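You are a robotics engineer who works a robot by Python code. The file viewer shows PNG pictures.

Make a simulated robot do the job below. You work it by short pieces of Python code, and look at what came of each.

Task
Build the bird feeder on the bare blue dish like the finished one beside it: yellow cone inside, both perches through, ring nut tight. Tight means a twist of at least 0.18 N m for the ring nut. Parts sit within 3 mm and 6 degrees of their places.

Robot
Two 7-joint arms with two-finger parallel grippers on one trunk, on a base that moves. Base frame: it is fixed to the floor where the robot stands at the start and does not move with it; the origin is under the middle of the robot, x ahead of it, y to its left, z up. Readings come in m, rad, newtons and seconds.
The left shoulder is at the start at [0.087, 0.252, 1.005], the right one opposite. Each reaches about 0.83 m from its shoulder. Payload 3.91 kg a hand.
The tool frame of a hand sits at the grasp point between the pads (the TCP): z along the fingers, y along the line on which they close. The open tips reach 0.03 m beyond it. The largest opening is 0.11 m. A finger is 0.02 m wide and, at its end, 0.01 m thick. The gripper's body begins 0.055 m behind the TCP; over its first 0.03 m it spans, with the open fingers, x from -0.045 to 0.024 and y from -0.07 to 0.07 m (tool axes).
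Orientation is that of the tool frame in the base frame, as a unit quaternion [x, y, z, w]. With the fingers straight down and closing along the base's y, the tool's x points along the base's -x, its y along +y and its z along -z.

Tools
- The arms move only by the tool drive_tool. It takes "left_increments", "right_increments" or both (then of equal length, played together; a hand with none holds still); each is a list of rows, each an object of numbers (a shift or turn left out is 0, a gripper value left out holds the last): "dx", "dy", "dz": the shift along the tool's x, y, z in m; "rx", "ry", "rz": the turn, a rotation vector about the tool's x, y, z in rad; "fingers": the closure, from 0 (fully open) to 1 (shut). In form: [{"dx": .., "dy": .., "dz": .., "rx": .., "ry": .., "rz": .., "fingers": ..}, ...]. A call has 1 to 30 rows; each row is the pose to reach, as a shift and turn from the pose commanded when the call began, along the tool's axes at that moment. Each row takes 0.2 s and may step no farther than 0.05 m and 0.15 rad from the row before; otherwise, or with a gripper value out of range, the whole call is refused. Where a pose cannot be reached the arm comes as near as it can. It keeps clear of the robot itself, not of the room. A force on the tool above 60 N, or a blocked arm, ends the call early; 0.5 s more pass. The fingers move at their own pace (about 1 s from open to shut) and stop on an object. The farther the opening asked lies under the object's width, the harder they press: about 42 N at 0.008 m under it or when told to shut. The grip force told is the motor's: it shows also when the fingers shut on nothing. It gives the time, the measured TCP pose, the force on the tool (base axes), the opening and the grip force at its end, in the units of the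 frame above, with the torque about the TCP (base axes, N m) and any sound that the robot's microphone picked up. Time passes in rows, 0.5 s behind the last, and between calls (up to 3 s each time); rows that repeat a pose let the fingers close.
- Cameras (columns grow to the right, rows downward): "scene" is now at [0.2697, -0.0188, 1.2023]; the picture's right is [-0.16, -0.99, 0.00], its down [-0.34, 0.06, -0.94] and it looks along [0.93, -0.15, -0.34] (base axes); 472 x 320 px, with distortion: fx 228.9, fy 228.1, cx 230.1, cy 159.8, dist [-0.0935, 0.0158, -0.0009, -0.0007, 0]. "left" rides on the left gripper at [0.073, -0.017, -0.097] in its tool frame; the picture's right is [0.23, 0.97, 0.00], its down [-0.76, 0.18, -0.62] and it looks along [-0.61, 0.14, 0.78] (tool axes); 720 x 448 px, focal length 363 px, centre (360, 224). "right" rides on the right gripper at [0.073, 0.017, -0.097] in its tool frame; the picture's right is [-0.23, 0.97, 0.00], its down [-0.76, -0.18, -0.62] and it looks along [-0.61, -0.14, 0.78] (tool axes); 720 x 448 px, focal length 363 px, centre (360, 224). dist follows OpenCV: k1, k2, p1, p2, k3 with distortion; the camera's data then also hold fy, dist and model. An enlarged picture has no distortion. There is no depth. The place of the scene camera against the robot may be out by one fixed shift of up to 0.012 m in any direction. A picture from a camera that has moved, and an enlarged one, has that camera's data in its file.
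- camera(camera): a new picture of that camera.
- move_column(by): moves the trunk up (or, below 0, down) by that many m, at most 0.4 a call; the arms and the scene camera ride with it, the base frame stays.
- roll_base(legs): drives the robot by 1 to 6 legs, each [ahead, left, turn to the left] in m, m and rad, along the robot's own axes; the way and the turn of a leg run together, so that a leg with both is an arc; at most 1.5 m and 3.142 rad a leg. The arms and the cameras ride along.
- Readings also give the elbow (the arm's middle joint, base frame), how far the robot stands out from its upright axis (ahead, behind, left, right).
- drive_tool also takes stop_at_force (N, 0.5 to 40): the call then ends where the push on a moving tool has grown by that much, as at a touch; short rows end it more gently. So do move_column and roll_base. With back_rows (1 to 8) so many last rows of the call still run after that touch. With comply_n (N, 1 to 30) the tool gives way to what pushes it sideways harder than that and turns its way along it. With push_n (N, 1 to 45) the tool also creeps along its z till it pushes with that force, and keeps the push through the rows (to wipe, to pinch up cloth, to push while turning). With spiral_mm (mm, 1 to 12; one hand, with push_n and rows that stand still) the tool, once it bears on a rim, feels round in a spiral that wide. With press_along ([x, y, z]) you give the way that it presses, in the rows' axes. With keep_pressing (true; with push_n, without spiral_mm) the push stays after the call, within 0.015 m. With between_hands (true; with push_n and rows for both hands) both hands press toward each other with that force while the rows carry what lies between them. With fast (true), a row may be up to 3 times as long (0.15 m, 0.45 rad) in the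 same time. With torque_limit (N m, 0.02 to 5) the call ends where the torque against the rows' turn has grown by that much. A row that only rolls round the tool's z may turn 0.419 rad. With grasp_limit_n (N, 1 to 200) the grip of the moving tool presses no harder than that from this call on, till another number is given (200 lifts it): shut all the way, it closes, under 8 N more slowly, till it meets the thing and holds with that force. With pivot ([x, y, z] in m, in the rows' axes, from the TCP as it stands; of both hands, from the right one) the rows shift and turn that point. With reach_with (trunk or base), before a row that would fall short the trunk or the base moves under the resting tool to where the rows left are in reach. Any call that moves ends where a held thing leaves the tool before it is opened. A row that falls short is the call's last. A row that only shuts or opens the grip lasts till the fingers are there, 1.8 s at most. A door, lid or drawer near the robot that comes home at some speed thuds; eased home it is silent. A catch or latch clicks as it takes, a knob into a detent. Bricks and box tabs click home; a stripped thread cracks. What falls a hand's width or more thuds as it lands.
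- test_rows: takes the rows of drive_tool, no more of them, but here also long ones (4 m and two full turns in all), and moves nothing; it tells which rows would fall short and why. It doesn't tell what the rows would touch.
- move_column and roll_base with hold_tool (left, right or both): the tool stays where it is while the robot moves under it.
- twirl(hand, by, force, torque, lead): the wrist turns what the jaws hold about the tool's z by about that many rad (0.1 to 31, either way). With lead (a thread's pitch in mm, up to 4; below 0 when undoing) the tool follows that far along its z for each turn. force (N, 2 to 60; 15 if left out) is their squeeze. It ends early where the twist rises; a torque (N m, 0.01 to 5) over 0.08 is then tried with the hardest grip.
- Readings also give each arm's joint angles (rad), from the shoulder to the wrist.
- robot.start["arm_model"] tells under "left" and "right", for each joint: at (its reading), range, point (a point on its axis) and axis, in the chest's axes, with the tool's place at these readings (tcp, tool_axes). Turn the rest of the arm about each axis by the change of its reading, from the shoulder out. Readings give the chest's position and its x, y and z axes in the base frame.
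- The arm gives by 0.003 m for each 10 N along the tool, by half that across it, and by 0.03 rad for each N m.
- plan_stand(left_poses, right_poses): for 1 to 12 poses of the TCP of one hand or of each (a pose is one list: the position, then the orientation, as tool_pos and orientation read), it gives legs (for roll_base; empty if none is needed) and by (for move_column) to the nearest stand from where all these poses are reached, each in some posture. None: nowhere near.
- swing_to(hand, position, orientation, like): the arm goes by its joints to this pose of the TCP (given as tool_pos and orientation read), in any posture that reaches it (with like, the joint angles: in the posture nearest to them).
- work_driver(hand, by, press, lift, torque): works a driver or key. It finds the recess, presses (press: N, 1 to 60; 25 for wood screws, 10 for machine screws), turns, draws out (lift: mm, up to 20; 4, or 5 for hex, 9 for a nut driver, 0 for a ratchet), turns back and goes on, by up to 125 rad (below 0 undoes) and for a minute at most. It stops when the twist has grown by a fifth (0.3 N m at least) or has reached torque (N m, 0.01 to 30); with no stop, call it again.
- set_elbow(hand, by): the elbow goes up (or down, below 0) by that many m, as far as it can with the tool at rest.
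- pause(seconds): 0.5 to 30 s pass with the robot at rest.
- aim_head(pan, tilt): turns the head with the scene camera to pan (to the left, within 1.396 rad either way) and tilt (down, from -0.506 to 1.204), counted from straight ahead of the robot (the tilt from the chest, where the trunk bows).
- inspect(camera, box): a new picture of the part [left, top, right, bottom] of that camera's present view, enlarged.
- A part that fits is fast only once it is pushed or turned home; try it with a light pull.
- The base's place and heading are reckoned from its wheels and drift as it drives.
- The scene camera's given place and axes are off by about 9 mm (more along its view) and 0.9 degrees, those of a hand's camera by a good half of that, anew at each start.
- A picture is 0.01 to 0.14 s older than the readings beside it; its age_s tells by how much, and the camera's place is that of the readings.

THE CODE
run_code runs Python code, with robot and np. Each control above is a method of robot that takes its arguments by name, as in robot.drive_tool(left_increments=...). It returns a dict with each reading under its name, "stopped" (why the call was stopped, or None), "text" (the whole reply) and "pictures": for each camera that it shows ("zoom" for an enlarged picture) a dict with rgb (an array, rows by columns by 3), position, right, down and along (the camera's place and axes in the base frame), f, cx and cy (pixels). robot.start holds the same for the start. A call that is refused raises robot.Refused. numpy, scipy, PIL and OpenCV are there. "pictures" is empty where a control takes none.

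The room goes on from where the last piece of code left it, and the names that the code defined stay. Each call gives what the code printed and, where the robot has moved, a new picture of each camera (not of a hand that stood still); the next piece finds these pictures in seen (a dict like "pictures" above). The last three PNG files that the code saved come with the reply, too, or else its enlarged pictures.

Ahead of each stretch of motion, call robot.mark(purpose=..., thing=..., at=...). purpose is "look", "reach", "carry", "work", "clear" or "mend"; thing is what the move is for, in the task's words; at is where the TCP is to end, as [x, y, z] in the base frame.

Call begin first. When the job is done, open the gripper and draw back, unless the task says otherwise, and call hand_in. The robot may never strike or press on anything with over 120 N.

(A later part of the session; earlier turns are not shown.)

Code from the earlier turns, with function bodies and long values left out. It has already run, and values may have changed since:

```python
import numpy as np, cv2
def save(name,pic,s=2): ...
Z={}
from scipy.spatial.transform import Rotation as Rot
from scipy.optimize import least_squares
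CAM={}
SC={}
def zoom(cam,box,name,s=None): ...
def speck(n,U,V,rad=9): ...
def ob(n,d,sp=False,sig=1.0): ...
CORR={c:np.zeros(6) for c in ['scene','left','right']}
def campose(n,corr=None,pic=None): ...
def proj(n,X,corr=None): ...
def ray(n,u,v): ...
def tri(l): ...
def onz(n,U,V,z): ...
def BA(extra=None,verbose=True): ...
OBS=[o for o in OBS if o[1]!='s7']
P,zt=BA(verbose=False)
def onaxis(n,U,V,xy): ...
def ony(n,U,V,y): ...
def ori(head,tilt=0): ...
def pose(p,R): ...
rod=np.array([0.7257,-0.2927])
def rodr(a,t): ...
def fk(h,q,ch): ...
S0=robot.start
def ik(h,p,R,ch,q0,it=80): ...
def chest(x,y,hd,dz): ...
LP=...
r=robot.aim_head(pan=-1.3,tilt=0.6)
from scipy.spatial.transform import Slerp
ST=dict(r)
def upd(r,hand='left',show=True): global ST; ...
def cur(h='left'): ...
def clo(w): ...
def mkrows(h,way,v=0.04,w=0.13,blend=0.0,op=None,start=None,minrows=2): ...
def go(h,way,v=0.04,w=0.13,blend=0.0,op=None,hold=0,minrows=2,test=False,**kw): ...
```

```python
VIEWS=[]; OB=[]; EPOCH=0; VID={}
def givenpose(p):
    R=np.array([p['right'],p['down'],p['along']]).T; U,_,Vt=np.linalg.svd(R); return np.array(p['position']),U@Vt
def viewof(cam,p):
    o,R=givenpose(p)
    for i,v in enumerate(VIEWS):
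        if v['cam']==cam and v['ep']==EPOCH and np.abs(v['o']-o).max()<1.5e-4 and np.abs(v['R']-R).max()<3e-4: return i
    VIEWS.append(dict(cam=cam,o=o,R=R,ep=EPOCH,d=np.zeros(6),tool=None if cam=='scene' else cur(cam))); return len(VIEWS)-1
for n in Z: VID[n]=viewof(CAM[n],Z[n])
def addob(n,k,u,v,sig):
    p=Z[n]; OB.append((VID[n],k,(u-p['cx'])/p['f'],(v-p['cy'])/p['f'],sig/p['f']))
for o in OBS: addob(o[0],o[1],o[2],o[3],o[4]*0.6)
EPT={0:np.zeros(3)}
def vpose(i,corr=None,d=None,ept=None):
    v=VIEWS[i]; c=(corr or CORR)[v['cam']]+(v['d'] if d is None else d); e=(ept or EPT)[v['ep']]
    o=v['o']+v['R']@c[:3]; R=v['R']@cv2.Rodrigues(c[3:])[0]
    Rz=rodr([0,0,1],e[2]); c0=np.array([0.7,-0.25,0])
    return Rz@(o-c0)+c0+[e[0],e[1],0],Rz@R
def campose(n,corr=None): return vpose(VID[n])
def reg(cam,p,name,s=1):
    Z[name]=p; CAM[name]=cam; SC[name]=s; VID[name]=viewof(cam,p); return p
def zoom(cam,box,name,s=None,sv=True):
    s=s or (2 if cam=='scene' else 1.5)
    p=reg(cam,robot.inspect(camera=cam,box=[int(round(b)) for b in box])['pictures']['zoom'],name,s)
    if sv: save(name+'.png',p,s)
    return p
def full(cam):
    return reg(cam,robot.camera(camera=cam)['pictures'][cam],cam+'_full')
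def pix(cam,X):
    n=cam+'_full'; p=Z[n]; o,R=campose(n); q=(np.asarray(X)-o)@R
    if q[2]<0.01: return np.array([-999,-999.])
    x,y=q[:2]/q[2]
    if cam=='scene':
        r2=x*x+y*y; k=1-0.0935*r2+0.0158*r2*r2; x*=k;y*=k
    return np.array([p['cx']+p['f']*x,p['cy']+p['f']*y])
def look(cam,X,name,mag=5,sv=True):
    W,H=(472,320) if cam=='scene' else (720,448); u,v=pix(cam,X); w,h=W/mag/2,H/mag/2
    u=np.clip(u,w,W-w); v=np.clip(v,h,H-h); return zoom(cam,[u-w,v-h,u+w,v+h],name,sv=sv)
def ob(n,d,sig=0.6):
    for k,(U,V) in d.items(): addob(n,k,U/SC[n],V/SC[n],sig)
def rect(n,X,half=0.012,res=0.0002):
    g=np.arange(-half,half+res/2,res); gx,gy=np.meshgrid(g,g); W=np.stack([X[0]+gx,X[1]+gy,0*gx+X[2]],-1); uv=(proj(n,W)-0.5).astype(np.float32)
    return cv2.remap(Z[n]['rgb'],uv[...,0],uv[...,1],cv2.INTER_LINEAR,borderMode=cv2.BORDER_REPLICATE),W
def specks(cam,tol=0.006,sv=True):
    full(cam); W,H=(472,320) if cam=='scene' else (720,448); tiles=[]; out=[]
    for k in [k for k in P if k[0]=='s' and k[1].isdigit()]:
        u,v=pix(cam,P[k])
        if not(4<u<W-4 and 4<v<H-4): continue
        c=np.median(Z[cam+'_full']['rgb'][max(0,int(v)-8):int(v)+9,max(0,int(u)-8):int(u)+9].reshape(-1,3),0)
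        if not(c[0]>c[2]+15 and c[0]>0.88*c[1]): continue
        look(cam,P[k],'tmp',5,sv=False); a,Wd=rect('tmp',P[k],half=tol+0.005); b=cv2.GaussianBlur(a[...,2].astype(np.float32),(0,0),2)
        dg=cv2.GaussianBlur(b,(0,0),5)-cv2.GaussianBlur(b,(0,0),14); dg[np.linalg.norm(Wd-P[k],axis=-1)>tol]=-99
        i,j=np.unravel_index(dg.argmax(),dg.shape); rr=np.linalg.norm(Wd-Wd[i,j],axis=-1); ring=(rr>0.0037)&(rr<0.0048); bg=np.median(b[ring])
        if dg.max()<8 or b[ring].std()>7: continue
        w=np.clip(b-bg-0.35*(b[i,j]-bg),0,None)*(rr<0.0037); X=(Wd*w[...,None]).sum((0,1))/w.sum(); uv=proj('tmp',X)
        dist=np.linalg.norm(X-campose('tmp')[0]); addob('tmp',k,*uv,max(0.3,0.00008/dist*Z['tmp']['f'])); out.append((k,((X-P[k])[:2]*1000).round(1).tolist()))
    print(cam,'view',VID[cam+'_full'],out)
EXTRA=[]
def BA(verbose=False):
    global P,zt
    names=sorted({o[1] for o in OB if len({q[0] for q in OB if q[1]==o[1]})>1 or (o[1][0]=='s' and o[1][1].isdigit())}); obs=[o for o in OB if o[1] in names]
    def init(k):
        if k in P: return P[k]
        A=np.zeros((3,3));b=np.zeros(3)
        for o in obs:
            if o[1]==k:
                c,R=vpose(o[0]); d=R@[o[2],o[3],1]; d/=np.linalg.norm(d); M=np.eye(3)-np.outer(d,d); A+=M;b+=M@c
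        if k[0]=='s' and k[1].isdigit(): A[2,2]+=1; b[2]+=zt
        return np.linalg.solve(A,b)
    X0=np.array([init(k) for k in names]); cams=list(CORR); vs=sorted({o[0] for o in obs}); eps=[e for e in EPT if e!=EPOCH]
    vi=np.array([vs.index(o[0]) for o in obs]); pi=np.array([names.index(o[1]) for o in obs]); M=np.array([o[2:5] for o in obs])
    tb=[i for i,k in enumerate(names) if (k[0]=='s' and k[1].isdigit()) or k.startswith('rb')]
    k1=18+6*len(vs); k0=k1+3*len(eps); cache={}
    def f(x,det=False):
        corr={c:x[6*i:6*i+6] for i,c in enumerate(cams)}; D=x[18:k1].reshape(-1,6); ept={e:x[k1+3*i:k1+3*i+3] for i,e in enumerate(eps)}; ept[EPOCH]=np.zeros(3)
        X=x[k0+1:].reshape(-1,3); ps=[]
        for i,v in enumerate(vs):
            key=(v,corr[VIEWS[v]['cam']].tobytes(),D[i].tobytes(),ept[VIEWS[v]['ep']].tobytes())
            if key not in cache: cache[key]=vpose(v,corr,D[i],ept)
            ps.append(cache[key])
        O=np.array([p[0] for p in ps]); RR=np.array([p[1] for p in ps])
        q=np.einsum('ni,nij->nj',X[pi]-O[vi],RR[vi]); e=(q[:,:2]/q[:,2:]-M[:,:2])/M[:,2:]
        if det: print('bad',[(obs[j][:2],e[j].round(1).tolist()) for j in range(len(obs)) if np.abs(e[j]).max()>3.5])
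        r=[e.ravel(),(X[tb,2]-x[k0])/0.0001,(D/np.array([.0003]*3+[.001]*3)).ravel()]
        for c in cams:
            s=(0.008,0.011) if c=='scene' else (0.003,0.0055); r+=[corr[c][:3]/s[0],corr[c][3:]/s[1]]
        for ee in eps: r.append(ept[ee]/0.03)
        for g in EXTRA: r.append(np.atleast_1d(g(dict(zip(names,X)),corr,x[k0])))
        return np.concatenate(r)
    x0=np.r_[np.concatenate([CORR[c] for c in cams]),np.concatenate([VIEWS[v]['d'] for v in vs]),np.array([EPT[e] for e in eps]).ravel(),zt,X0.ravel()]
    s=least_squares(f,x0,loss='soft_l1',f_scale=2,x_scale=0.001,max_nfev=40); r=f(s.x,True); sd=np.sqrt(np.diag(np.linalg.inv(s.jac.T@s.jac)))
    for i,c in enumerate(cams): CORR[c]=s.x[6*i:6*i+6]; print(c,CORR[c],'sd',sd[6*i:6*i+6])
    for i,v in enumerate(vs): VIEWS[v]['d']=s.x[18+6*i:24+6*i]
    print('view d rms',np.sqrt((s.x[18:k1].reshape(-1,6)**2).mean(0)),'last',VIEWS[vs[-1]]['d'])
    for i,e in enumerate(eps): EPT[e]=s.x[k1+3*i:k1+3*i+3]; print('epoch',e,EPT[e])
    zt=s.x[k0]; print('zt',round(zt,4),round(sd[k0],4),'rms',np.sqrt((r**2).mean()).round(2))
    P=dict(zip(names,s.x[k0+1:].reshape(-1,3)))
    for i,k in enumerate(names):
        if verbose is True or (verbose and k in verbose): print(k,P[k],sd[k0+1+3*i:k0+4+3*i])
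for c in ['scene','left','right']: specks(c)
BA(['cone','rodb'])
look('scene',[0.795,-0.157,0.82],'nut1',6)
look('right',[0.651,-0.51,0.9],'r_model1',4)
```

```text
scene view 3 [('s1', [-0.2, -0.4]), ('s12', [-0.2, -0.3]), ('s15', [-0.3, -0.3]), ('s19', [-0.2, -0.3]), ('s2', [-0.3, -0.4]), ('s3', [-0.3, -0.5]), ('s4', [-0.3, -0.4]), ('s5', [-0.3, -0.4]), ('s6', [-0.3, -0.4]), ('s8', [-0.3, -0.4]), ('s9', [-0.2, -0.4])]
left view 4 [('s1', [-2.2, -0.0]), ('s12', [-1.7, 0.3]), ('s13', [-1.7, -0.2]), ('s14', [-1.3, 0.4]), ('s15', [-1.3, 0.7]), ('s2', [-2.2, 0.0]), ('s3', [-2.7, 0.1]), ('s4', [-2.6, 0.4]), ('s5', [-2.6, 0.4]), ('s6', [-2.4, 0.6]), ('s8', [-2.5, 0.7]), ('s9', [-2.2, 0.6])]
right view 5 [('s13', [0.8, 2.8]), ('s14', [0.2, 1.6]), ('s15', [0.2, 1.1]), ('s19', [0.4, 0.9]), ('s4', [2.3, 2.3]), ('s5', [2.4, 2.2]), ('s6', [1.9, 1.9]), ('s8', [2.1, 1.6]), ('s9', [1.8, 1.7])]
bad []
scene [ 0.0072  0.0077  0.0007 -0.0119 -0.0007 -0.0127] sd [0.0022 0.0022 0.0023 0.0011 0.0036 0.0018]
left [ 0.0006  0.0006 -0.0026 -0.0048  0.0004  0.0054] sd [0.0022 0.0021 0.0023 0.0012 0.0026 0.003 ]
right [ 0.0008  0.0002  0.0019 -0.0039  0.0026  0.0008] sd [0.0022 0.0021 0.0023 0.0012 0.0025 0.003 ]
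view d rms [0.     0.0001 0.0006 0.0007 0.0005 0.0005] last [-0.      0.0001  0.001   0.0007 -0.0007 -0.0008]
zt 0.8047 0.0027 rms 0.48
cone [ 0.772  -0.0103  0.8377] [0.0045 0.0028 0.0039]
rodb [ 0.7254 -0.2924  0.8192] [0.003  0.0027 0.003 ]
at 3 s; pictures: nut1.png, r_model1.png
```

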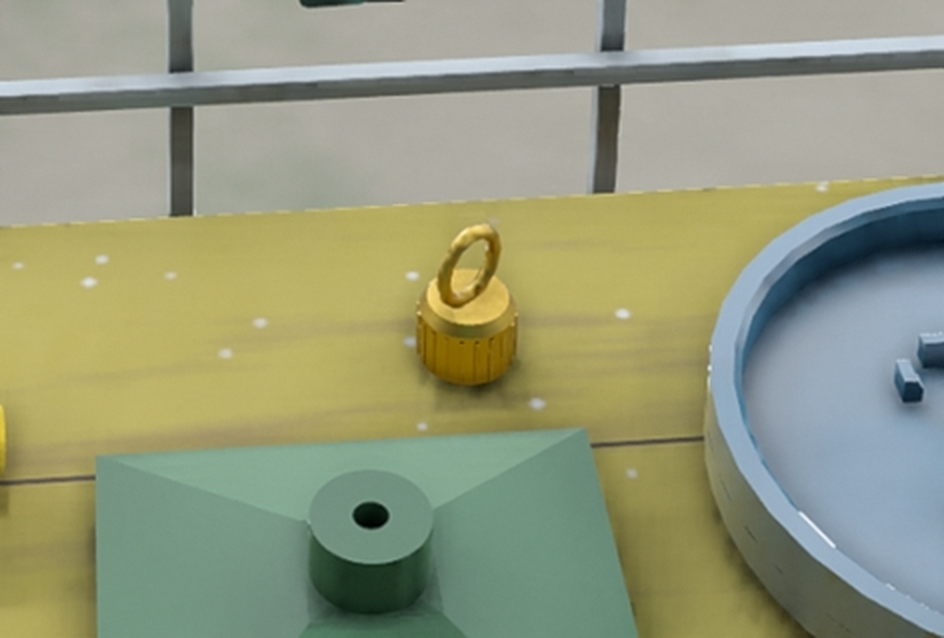

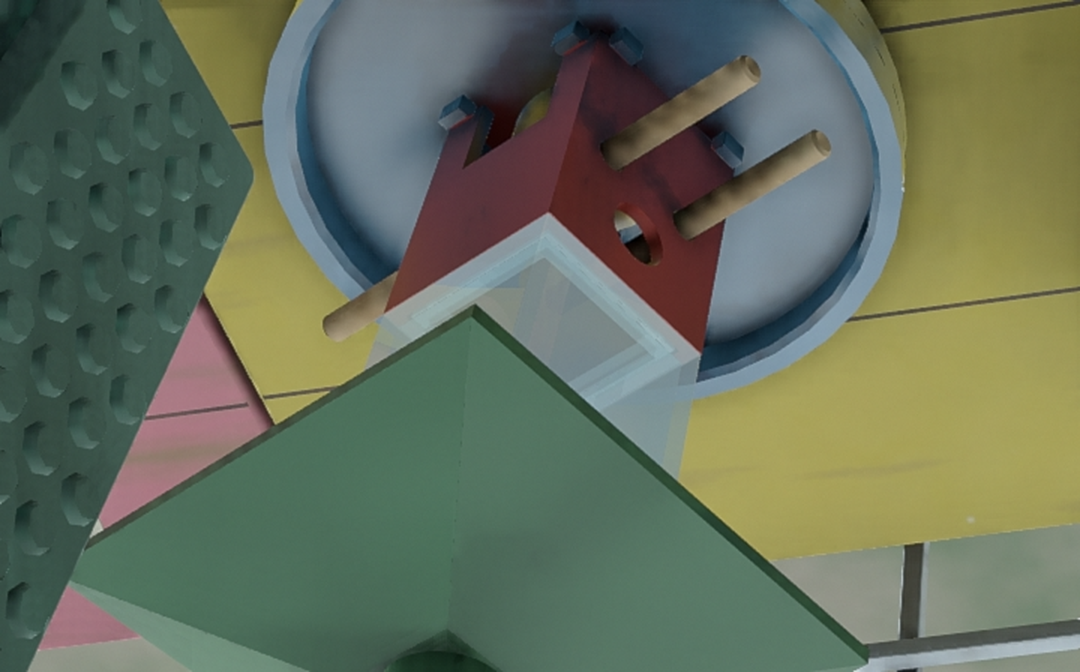

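```python
print('model perch far end',onz('r_model1',327,330,0.859),P['mp2'],(P['mA']+P['mC'])/2)
go('left',[([0.44,0.08,1.22],ori(20,-8)),([0.555,0.43,0.97],ori(104.3,-50))],blend=2,op=0.07)
robot.mark(purpose='look',thing='the floor to the right, before stepping to the bare blue dish',at=list(ST['left_tool_pos']))
r=upd(robot.aim_head(pan=-1.2,tilt=0.7)); print(r['head pan, tilt'],r['stands out'])
```

```text
model perch far end [ 0.6673 -0.5866  0.859 ] [ 0.6112 -0.4467  0.8593] [ 0.6514 -0.5096  0.8983]
t 6.6 stopped: None {"left joints allow a turn about the tool's z of": [1.571, -4.538]}
  left [0.5543, 0.4296, 0.9708] [0.714, -0.556, 0.338, 0.258] F [-0.2, -0.7, 0.6] T [0.0, -0.02, 0.02] open 0.0698 grip 0.0 q [2.014, 1.232, -1.48, 1.283, -0.749, 1.346, -1.374]
t 8.2 stopped: None {}
  left [0.5542, 0.4295, 0.9709] [0.714, -0.558, 0.336, 0.258] F [-0.4, 0.2, -0.4] T [-0.02, 0.02, 0.0] open 0.0698 grip 0.1 q [2.014, 1.232, -1.48, 1.285, -0.75, 1.344, -1.372]
[-1.201, 0.702] [0.606, 0.303, 0.654, 0.553]
at 8 s; pictures: scene, left
```

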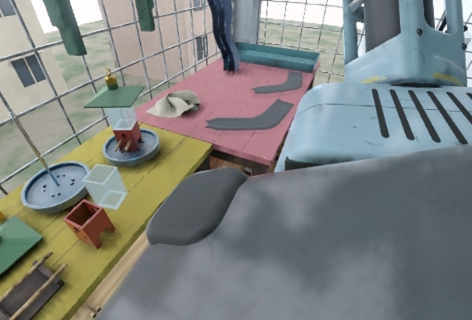

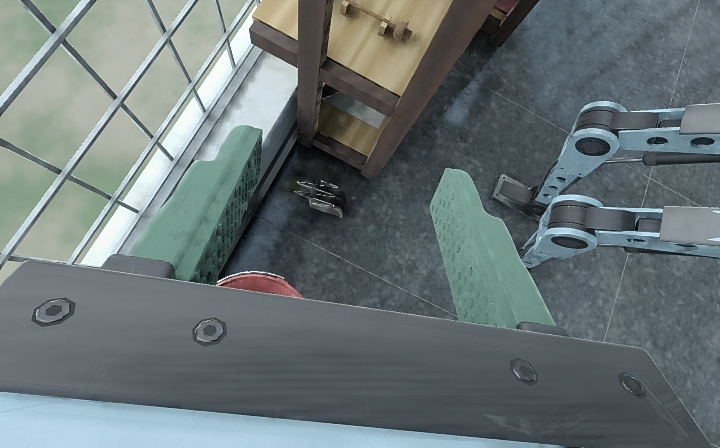

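```python
specks('scene',tol=0.01)
robot.mark(purpose='reach',thing='yellow cone',at=[0.772,0.012,0.835])
r=upd(robot.roll_base(legs=[[0.153,-0.224,-0.25]]),'both'); print(r['robot x, y, heading'],r['chest position'])
r=upd(robot.aim_head(pan=0.5,tilt=0.98),show=False); print(r['head pan, tilt'])
EPOCH=1; EPT[1]=np.zeros(3)
```

```text
scene view 6 [('s12', [0.9, -0.8]), ('s14', [1.2, -0.9]), ('s15', [1.3, -0.9]), ('s19', [1.3, -0.9]), ('s8', [0.4, -0.6]), ('s9', [0.6, -0.6])]
t 10.9 stopped: None {}
  left [0.7656, 0.0388, 0.9715] [-0.637, 0.644, -0.301, -0.299] F [-0.5, 0.3, -0.5] T [-0.02, 0.04, -0.01] open 0.0698 grip 0.1 q [2.014, 1.234, -1.48, 1.286, -0.75, 1.344, -1.372]
  right [0.4255, -0.6507, 1.2171] [0.127, 0.992, -0.001, 0.0] F [-0.4, 0.7, -0.4] T [-0.04, 0.02, 0.02] open 0.1097 grip 0.0 q [0.356, 2.37, 0.623, 1.756, 2.423, -1.703, 0.576]
[0.1224, -0.238, -0.253] [0.1728, -0.2494, 1.1093]
[0.499, 0.979]
at 13 s; pictures: scene, right, left, 081_zoom.png, 082_zoom.png, 083_zoom.png
```

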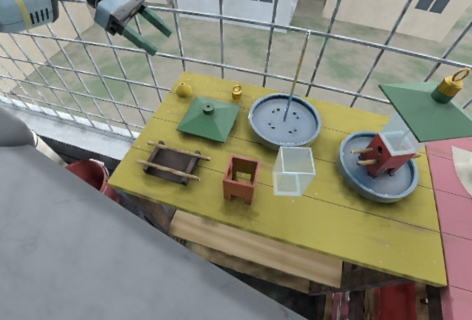

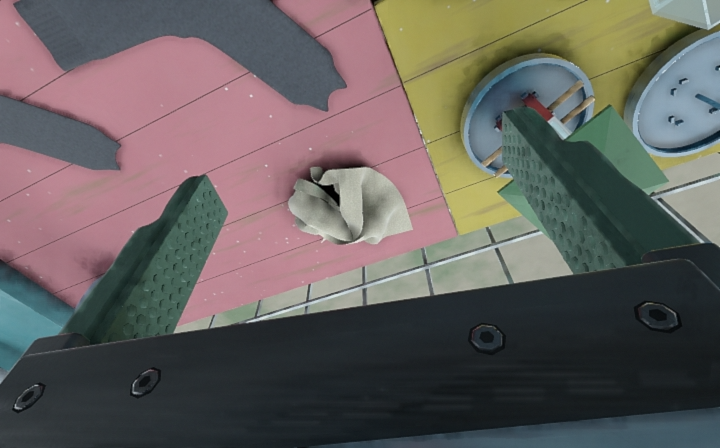

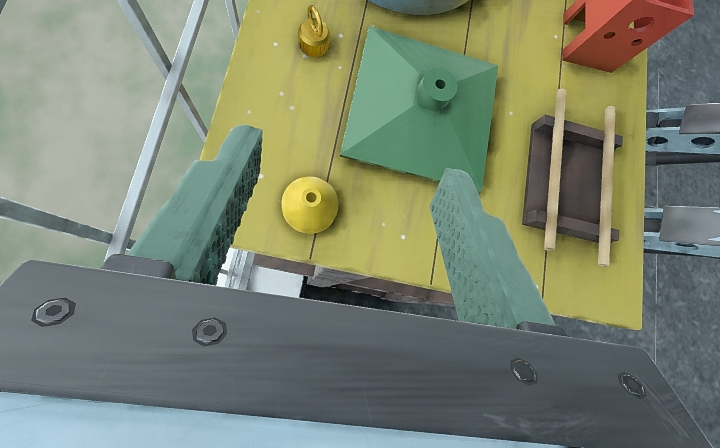

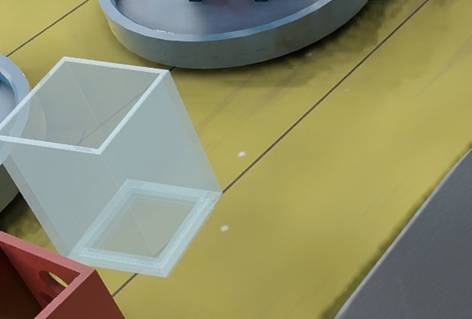

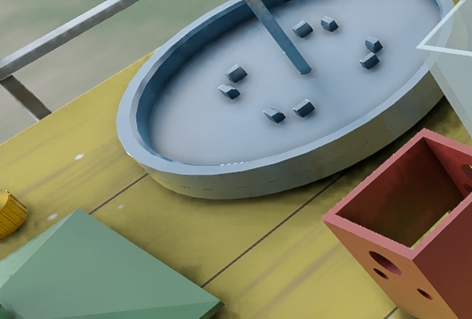

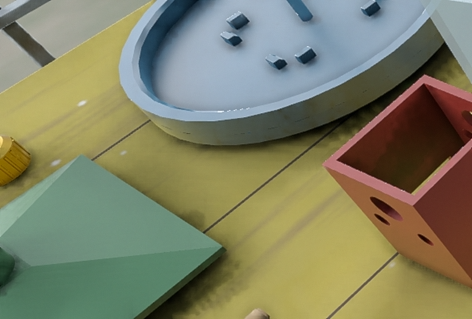

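```python
specks('scene',tol=0.012); specks('left',tol=0.012)
look('left',P['cone'],'l_cone2',4)
look('scene',[0.726,-0.293,0.82],'dish2',5)
look('scene',[0.726,-0.293,1.03],'rod2',6)
```

```text
scene view 7 [('s1', [2.5, 1.2]), ('s12', [2.8, 1.0]), ('s13', [2.3, 1.0]), ('s14', [2.7, 0.6]), ('s15', [3.2, 0.4]), ('s19', [3.4, 0.3]), ('s2', [2.6, 1.2]), ('s3', [2.9, 1.5]), ('s4', [3.2, 1.4]), ('s5', [3.2, 1.5]), ('s8', [3.6, 1.2]), ('s9', [3.3, 1.2])]
left view 8 [('s1', [8.7, 8.5]), ('s2', [8.5, 8.6]), ('s4', [7.9, 9.5]), ('s5', [7.9, 9.6]), ('s6', [8.4, 10.1])]
at 13 s; pictures: l_cone2.png, dish2.png, rod2.png
```

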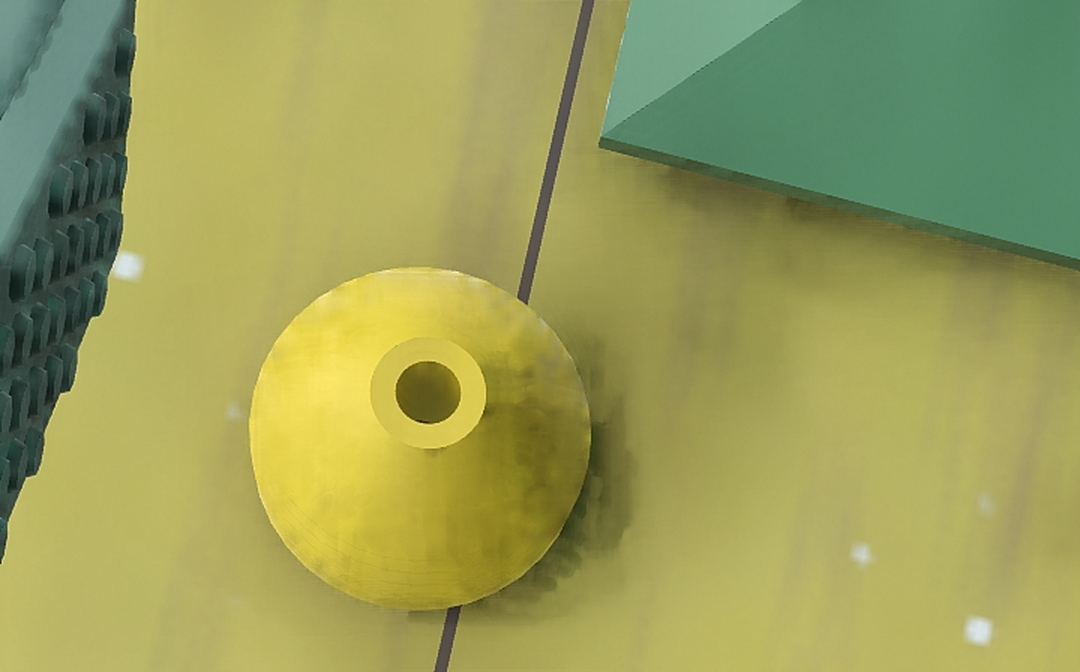

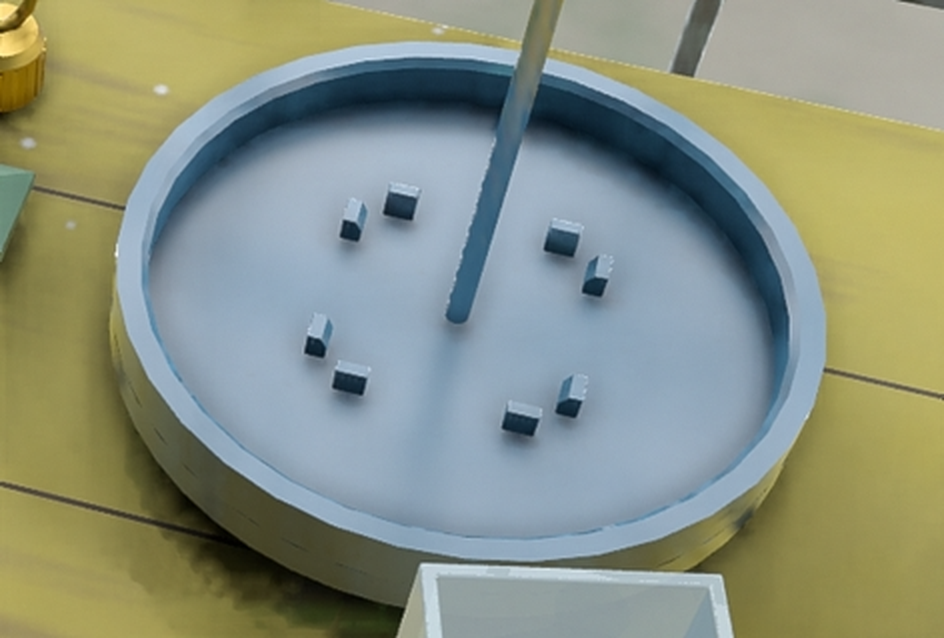

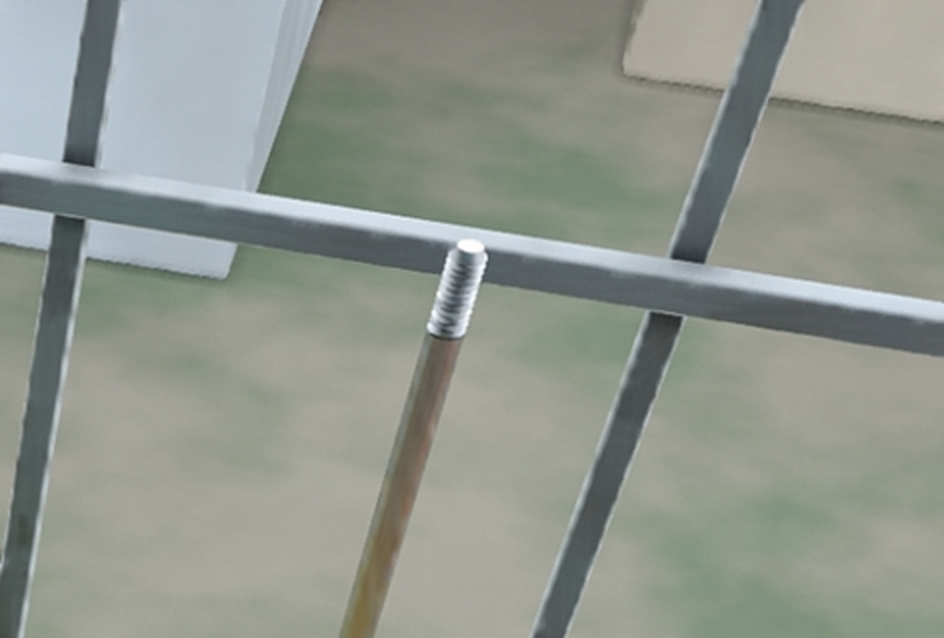

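```python
ob('l_cone2',dict(cone=(428.5,392.5),gFL=(603,137)))
ob('dish2',dict(rodb=(457,315)),1.0); ob('rod2',dict(rodt=(470.5,246.5))); ob('rod0',dict(rodt=(491,74)))
ob('nut1',dict(gFL=(96,456),gFR=(586,428),knob=(371,515))); ob('l_roof',dict(knob=(424.5,388)))
BA(['cone','rodb','rodt','knob'])
OB=[o for o in OB if not(o[0]==8 and o[1][0]=='s')]
specks('left',tol=0.004)
BA(['cone','rodb','rodt','knob'])
look('left',[0.55,-0.07,0.826],'l_perch2',2.3)
look('left',[0.524,-0.2,0.845],'l_red2',4.5)
look('left',[0.74,-0.13,0.84],'l_nut2',3.5)
```

```text
bad []
scene [ 0.0075  0.0103  0.0047 -0.0122 -0.005  -0.0136] sd [0.0006 0.0011 0.0009 0.0008 0.0014 0.0011]
left [-0.0003  0.0009  0.0012 -0.0045  0.004   0.0026] sd [0.0007 0.0007 0.0013 0.001  0.0014 0.0014]
right [-0.0018  0.0021  0.0084 -0.004   0.0058 -0.0021] sd [0.0009 0.001  0.0012 0.001  0.0015 0.0016]
view d rms [0.0001 0.0003 0.0005 0.0007 0.0004 0.0004] last [ 0.0002 -0.0001 -0.0002  0.0004  0.0004  0.0002]
epoch 0 [-0.0022  0.0045  0.0007]
zt 0.7952 0.0014 rms 0.51
cone [ 0.7831 -0.0037  0.8255] [0.0008 0.0008 0.0014]
knob [ 0.6974 -0.1067  0.8453] [0.0043 0.0013 0.0044]
rodb [ 0.7332 -0.2896  0.8097] [0.0015 0.0009 0.0019]
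rodt [ 0.7341 -0.2898  1.0345] [0.0011 0.0008 0.0013]
left view 8 [('s1', [0.0, -0.0]), ('s12', [0.0, 0.0]), ('s2', [0.0, -0.0]), ('s4', [-0.0, 0.0]), ('s5', [-0.0, 0.0]), ('s6', [0.0, -0.0])]
bad []
scene [ 0.0075  0.0103  0.0047 -0.0122 -0.0051 -0.0136] sd [0.0006 0.0011 0.0008 0.0008 0.0013 0.001 ]
left [-0.0003  0.0009  0.0012 -0.0045  0.004   0.0026] sd [0.0007 0.0007 0.0012 0.001  0.0012 0.0013]
right [-0.0018  0.0021  0.0084 -0.0039  0.0058 -0.0021] sd [0.0009 0.0009 0.0011 0.001  0.0014 0.0014]
view d rms [0.0001 0.0003 0.0005 0.0007 0.0004 0.0004] last [ 0.0002 -0.0001 -0.0002  0.0004  0.0004  0.0002]
epoch 0 [-0.0022  0.0045  0.0007]
zt 0.7952 0.0014 rms 0.51
cone [ 0.7831 -0.0037  0.8255] [0.0008 0.0008 0.0013]
knob [ 0.6974 -0.1067  0.8453] [0.0043 0.0013 0.0044]
rodb [ 0.7332 -0.2896  0.8097] [0.0015 0.0009 0.0018]
rodt [ 0.7341 -0.2898  1.0345] [0.0011 0.0008 0.0012]
at 13 s; pictures: l_perch2.png, l_red2.png, l_nut2.png
```

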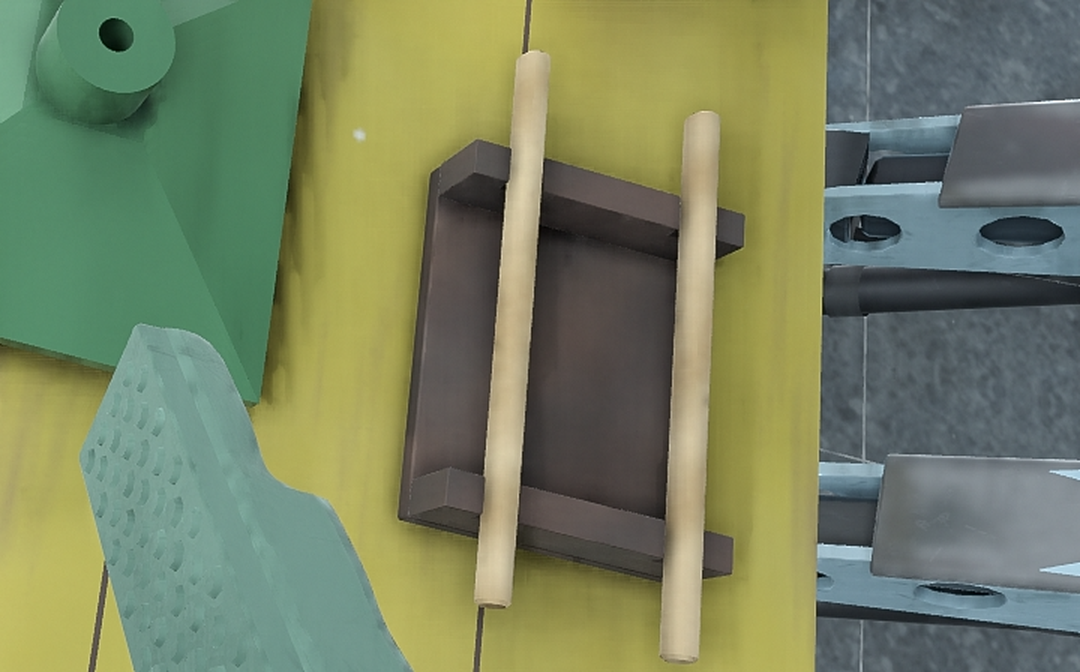

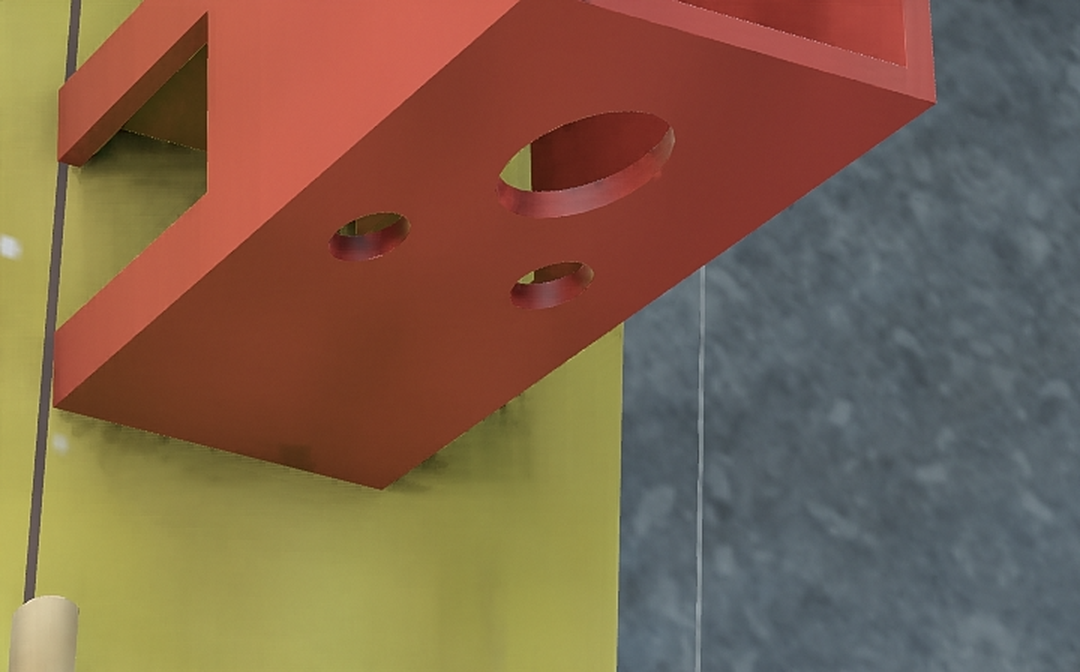

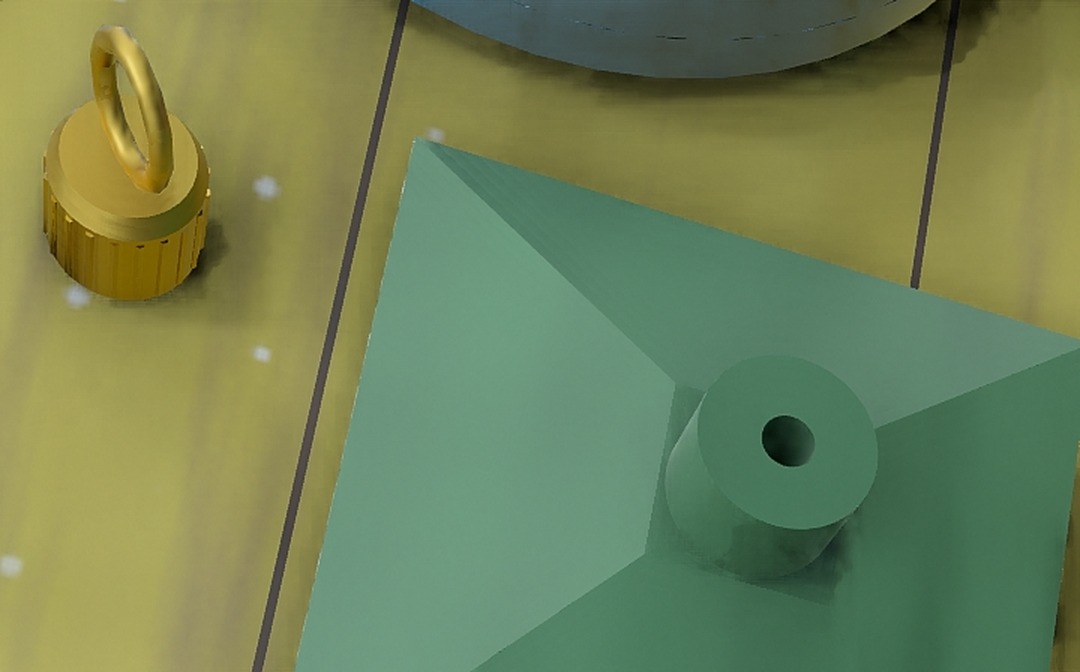

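```python
ob('l_red2',dict(rNL=(936,102),rbNL=(384,490),rbFL=(54,406))); ob('red0',dict(rbFL=(233,346)))
ob('l_nut2',dict(knob=(788.5,440.5),gFR=(414,138)))
ob('l_perch2',dict(p2L=(493.5,605),p1L=(679.5,659)),1.0)
EXTRA=[lambda P,c,z:(P['rodt']-P['rodb'])[:2]/0.0003]
BA(True)
zoom('left',[215,105,305,195],'l_f1'); zoom('left',[405,155,495,245],'l_f2')
a=Z['left0']['rgb']; save('f0.png',np.hstack([a[100:190,150:230],a[165:255,455:535]]),7)
```

```text
bad []
scene [ 0.0074  0.0109  0.0051 -0.0121 -0.0039 -0.0129] sd [0.0006 0.0011 0.0008 0.0008 0.0012 0.0009]
left [-0.0002  0.0007  0.002  -0.0046  0.0026  0.0036] sd [0.0007 0.0006 0.0012 0.001  0.001  0.0012]
right [-0.002   0.0015  0.0089 -0.0042  0.0047 -0.0011] sd [0.0009 0.0009 0.0011 0.001  0.0013 0.0013]
view d rms [0.0001 0.0003 0.0005 0.0007 0.0004 0.0004] last [ 0.0002 -0.0001 -0.0002  0.0004 -0.0002  0.0001]
epoch 0 [-0.0024  0.0047  0.0009]
zt 0.7941 0.0013 rms 0.59
cone [ 0.7834 -0.0041  0.8245] [0.0008 0.0007 0.0013]
gFL [ 0.766  -0.0487  0.8062] [0.0008 0.0007 0.0013]
gFR [ 0.7585 -0.1738  0.8059] [0.0008 0.0008 0.0013]
gNL [ 0.6399 -0.0406  0.8071] [0.0024 0.0007 0.0029]
gNR [ 0.6285 -0.1638  0.8114] [0.0023 0.0012 0.0028]
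knob [ 0.6997 -0.1076  0.8423] [0.0007 0.0007 0.0013]
mA [ 0.6742 -0.4736  0.8889] [0.0011 0.001  0.0014]
mB [ 0.622  -0.4949  0.8891] [0.0011 0.001  0.0014]
mC [ 0.6439 -0.548   0.8884] [0.0012 0.0012 0.0014]
mp1 [ 0.6443 -0.4362  0.8497] [0.001  0.0009 0.0014]
mp2 [ 0.618  -0.4471  0.8493] [0.001  0.0009 0.0014]
p1L [0.5296 0.008  0.8146] [0.0007 0.0006 0.0013]
p1R [ 0.5208 -0.1437  0.8153] [0.0008 0.0007 0.0015]
p2L [0.581  0.0022 0.8147] [0.0007 0.0006 0.0013]
rFL [ 0.5568 -0.1994  0.8752] [0.0008 0.0006 0.0013]
rFR [ 0.5572 -0.2559  0.8748] [0.0008 0.0007 0.0013]
rNL [ 0.5007 -0.1996  0.8747] [0.0007 0.0006 0.0013]
rNR [ 0.5005 -0.2557  0.8753] [0.0007 0.0006 0.0013]
rbFL [ 0.5574 -0.1997  0.7941] [0.0007 0.0006 0.0013]
rbNL [ 0.5007 -0.1996  0.7941] [0.0007 0.0006 0.0013]
rbNR [ 0.5008 -0.2559  0.7941] [0.0007 0.0006 0.0013]
rodb [ 0.7339 -0.2903  0.8081] [0.0011 0.0008 0.0014]
rodt [ 0.734  -0.2903  1.0337] [0.0011 0.0008 0.0012]
s1 [0.7026 0.008  0.7941] [0.0007 0.0007 0.0013]
s12 [ 0.6107 -0.1283  0.794 ] [0.0007 0.0006 0.0013]
s13 [0.5779 0.0326 0.794 ] [0.0006 0.0006 0.0013]
s14 [ 0.5024 -0.2231  0.7941] [0.0007 0.0006 0.0013]
s15 [ 0.5319 -0.3374  0.7941] [0.0008 0.0007 0.0013]
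s19 [ 0.5599 -0.3842  0.794 ] [0.0008 0.0008 0.0013]
s2 [0.7206 0.     0.7941] [0.0007 0.0007 0.0013]
s3 [ 0.8264 -0.0224  0.7941] [0.0008 0.0008 0.0013]
s4 [ 0.8125 -0.0872  0.7941] [0.0008 0.0008 0.0013]
s5 [ 0.8233 -0.0981  0.7941] [0.0008 0.0008 0.0013]
s6 [ 0.7817 -0.1672  0.7941] [0.0008 0.0008 0.0013]
s8 [ 0.8128 -0.1988  0.794 ] [0.0009 0.0008 0.0013]
s9 [ 0.7538 -0.1856  0.794 ] [0.0008 0.0007 0.0013]
tFL [ 0.5859 -0.2854  0.8929] [0.0008 0.0007 0.0013]
tFR [ 0.5977 -0.3403  0.8928] [0.0009 0.0007 0.0013]
tNL [ 0.5311 -0.2972  0.8925] [0.0008 0.0007 0.0013]
tNR [ 0.5428 -0.3521  0.8926] [0.0008 0.0007 0.0013]
tbNL [ 0.5314 -0.2971  0.8013] [0.0008 0.0007 0.0014]
tbNR [ 0.5426 -0.3519  0.8029] [0.0008 0.0008 0.0014]
at 13 s; pictures: l_f1.png, l_f2.png, f0.png
```

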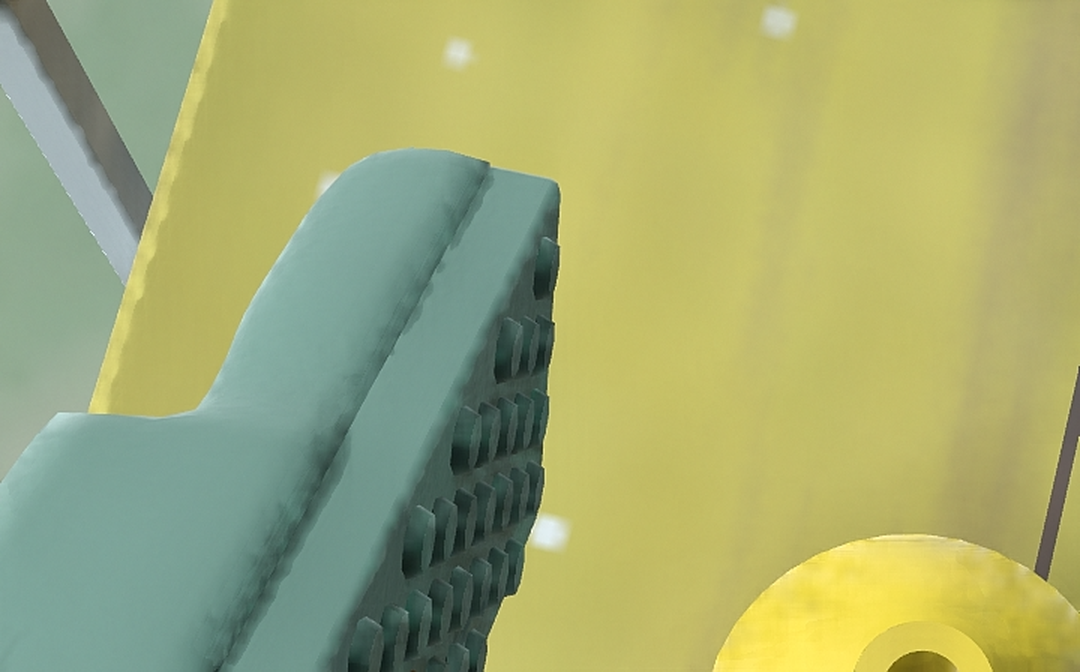

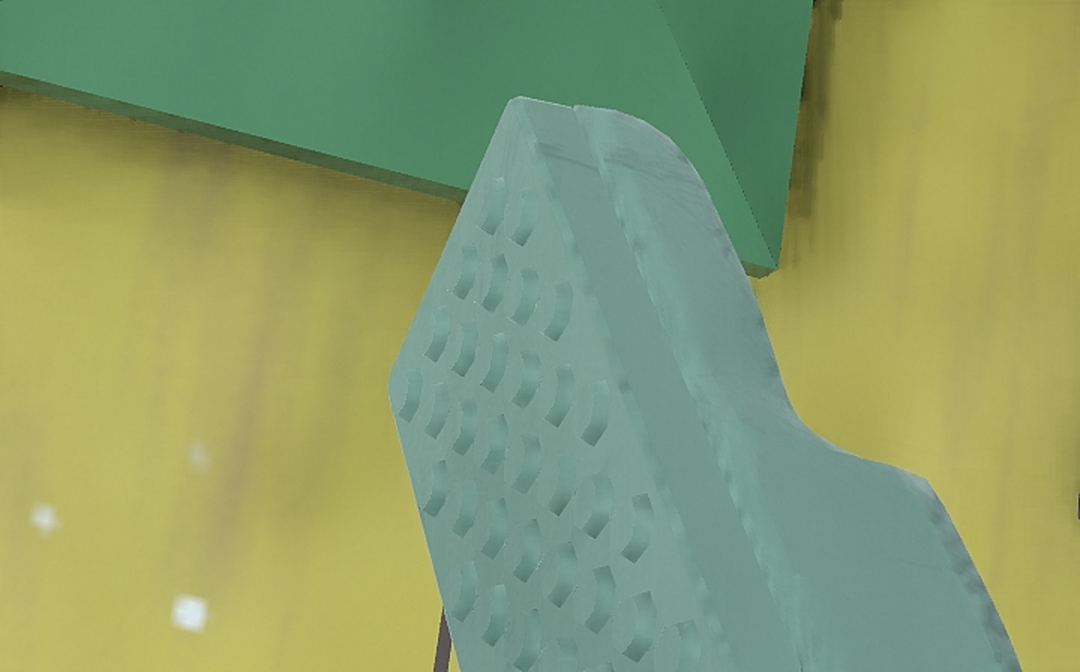

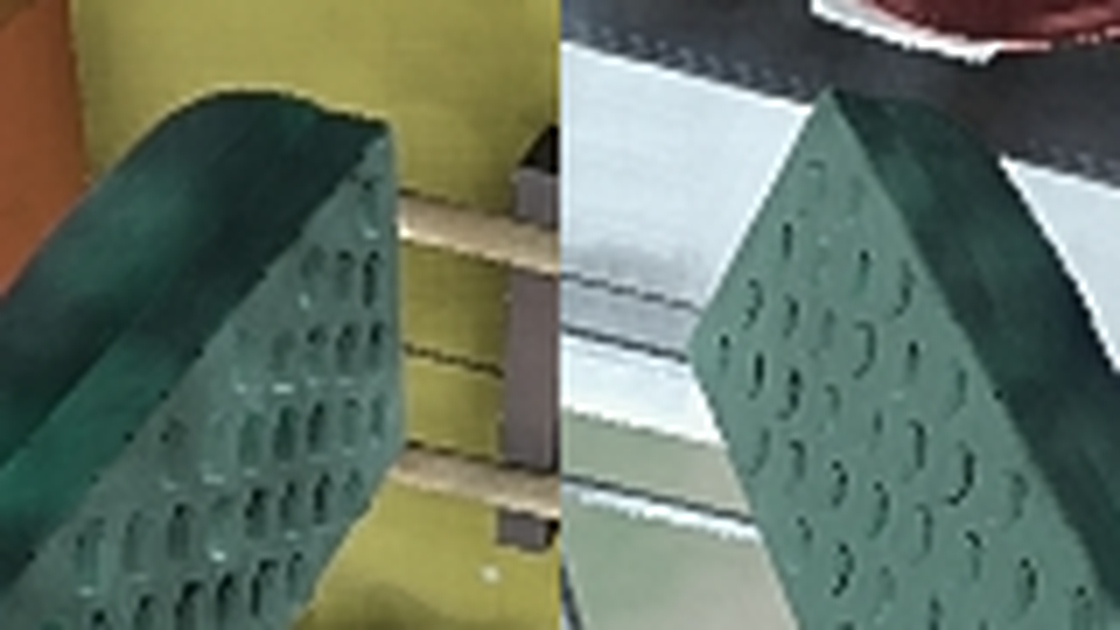

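```python
def toolray(n,U,V):
    o,d=ray(n,U/SC[n],V/SC[n]); p,R=cur(); return R.inv().apply(o-p),R.inv().apply(d)
for n,q in [('l_f1',(560,180)),('l_f2',(514,94)),('l_f2',(386,385))]:
    o,d=toolray(n,*q); print(o,o+d*(0.03-o[2])/d[2])
v=VIEWS[VID['left0']]; p=np.array(S0['left_tool_pos']);R=Rot.from_quat(S0['left_orientation'])
print('given cam in tool, start',R.inv().apply(v['o']-p),R.inv().as_matrix()@v['R'])
o,Rc=vpose(VID['left0'],ept={0:np.zeros(3)})
for u,vv in [(150+392/7,100+120/7),(150+405/7,100+440/7),(455+(830-560)/7,165+86/7),(455+(688-560)/7,165+350/7)]:
    d=R.inv().apply(Rc@[(u-360)/363.2,(vv-224)/363.2,1]); oo=R.inv().apply(o-p); print(oo+d*(0.03-oo[2])/d[2])
for i in [4,8]:
    v=VIEWS[i]; p,R=v['tool']; print('given cam in tool',R.inv().apply(v['o']-p),R.inv().as_matrix()@v['R'])
p,R=cur()
look('scene',p+R.apply([0.0,0,0.0]),'s_hand',4)
zoom('scene',[0,0,180,122],'s_hand2')
```

```text
[ 0.0688 -0.0182 -0.0958] [ 0.006  -0.0399  0.03  ]
[ 0.0688 -0.0182 -0.0958] [0.0059 0.0319 0.03  ]
[ 0.0688 -0.0182 -0.0958] [-0.0137  0.0318  0.03  ]
given cam in tool, start [ 0.0725 -0.0165 -0.0987] [[ 0.2264 -0.7626 -0.6059]
 [ 0.974   0.1772  0.1409]
 [-0.0001 -0.6221  0.783 ]]
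[ 0.0074 -0.0582  0.03  ]
[-0.0116 -0.0581  0.03  ]
[0.0074 0.0544 0.03  ]
[-0.0124  0.0544  0.03  ]
given cam in tool [ 0.0725 -0.0163 -0.0962] [[ 0.2254 -0.7634 -0.6053]
 [ 0.9743  0.1761  0.1408]
 [-0.0009 -0.6214  0.7835]]
given cam in tool [ 0.0704 -0.0186 -0.0969] [[ 0.2264 -0.7616 -0.6072]
 [ 0.974   0.1775  0.1405]
 [ 0.0008 -0.6233  0.782 ]]
at 13 s; pictures: s_hand.png, s_hand2.png
```

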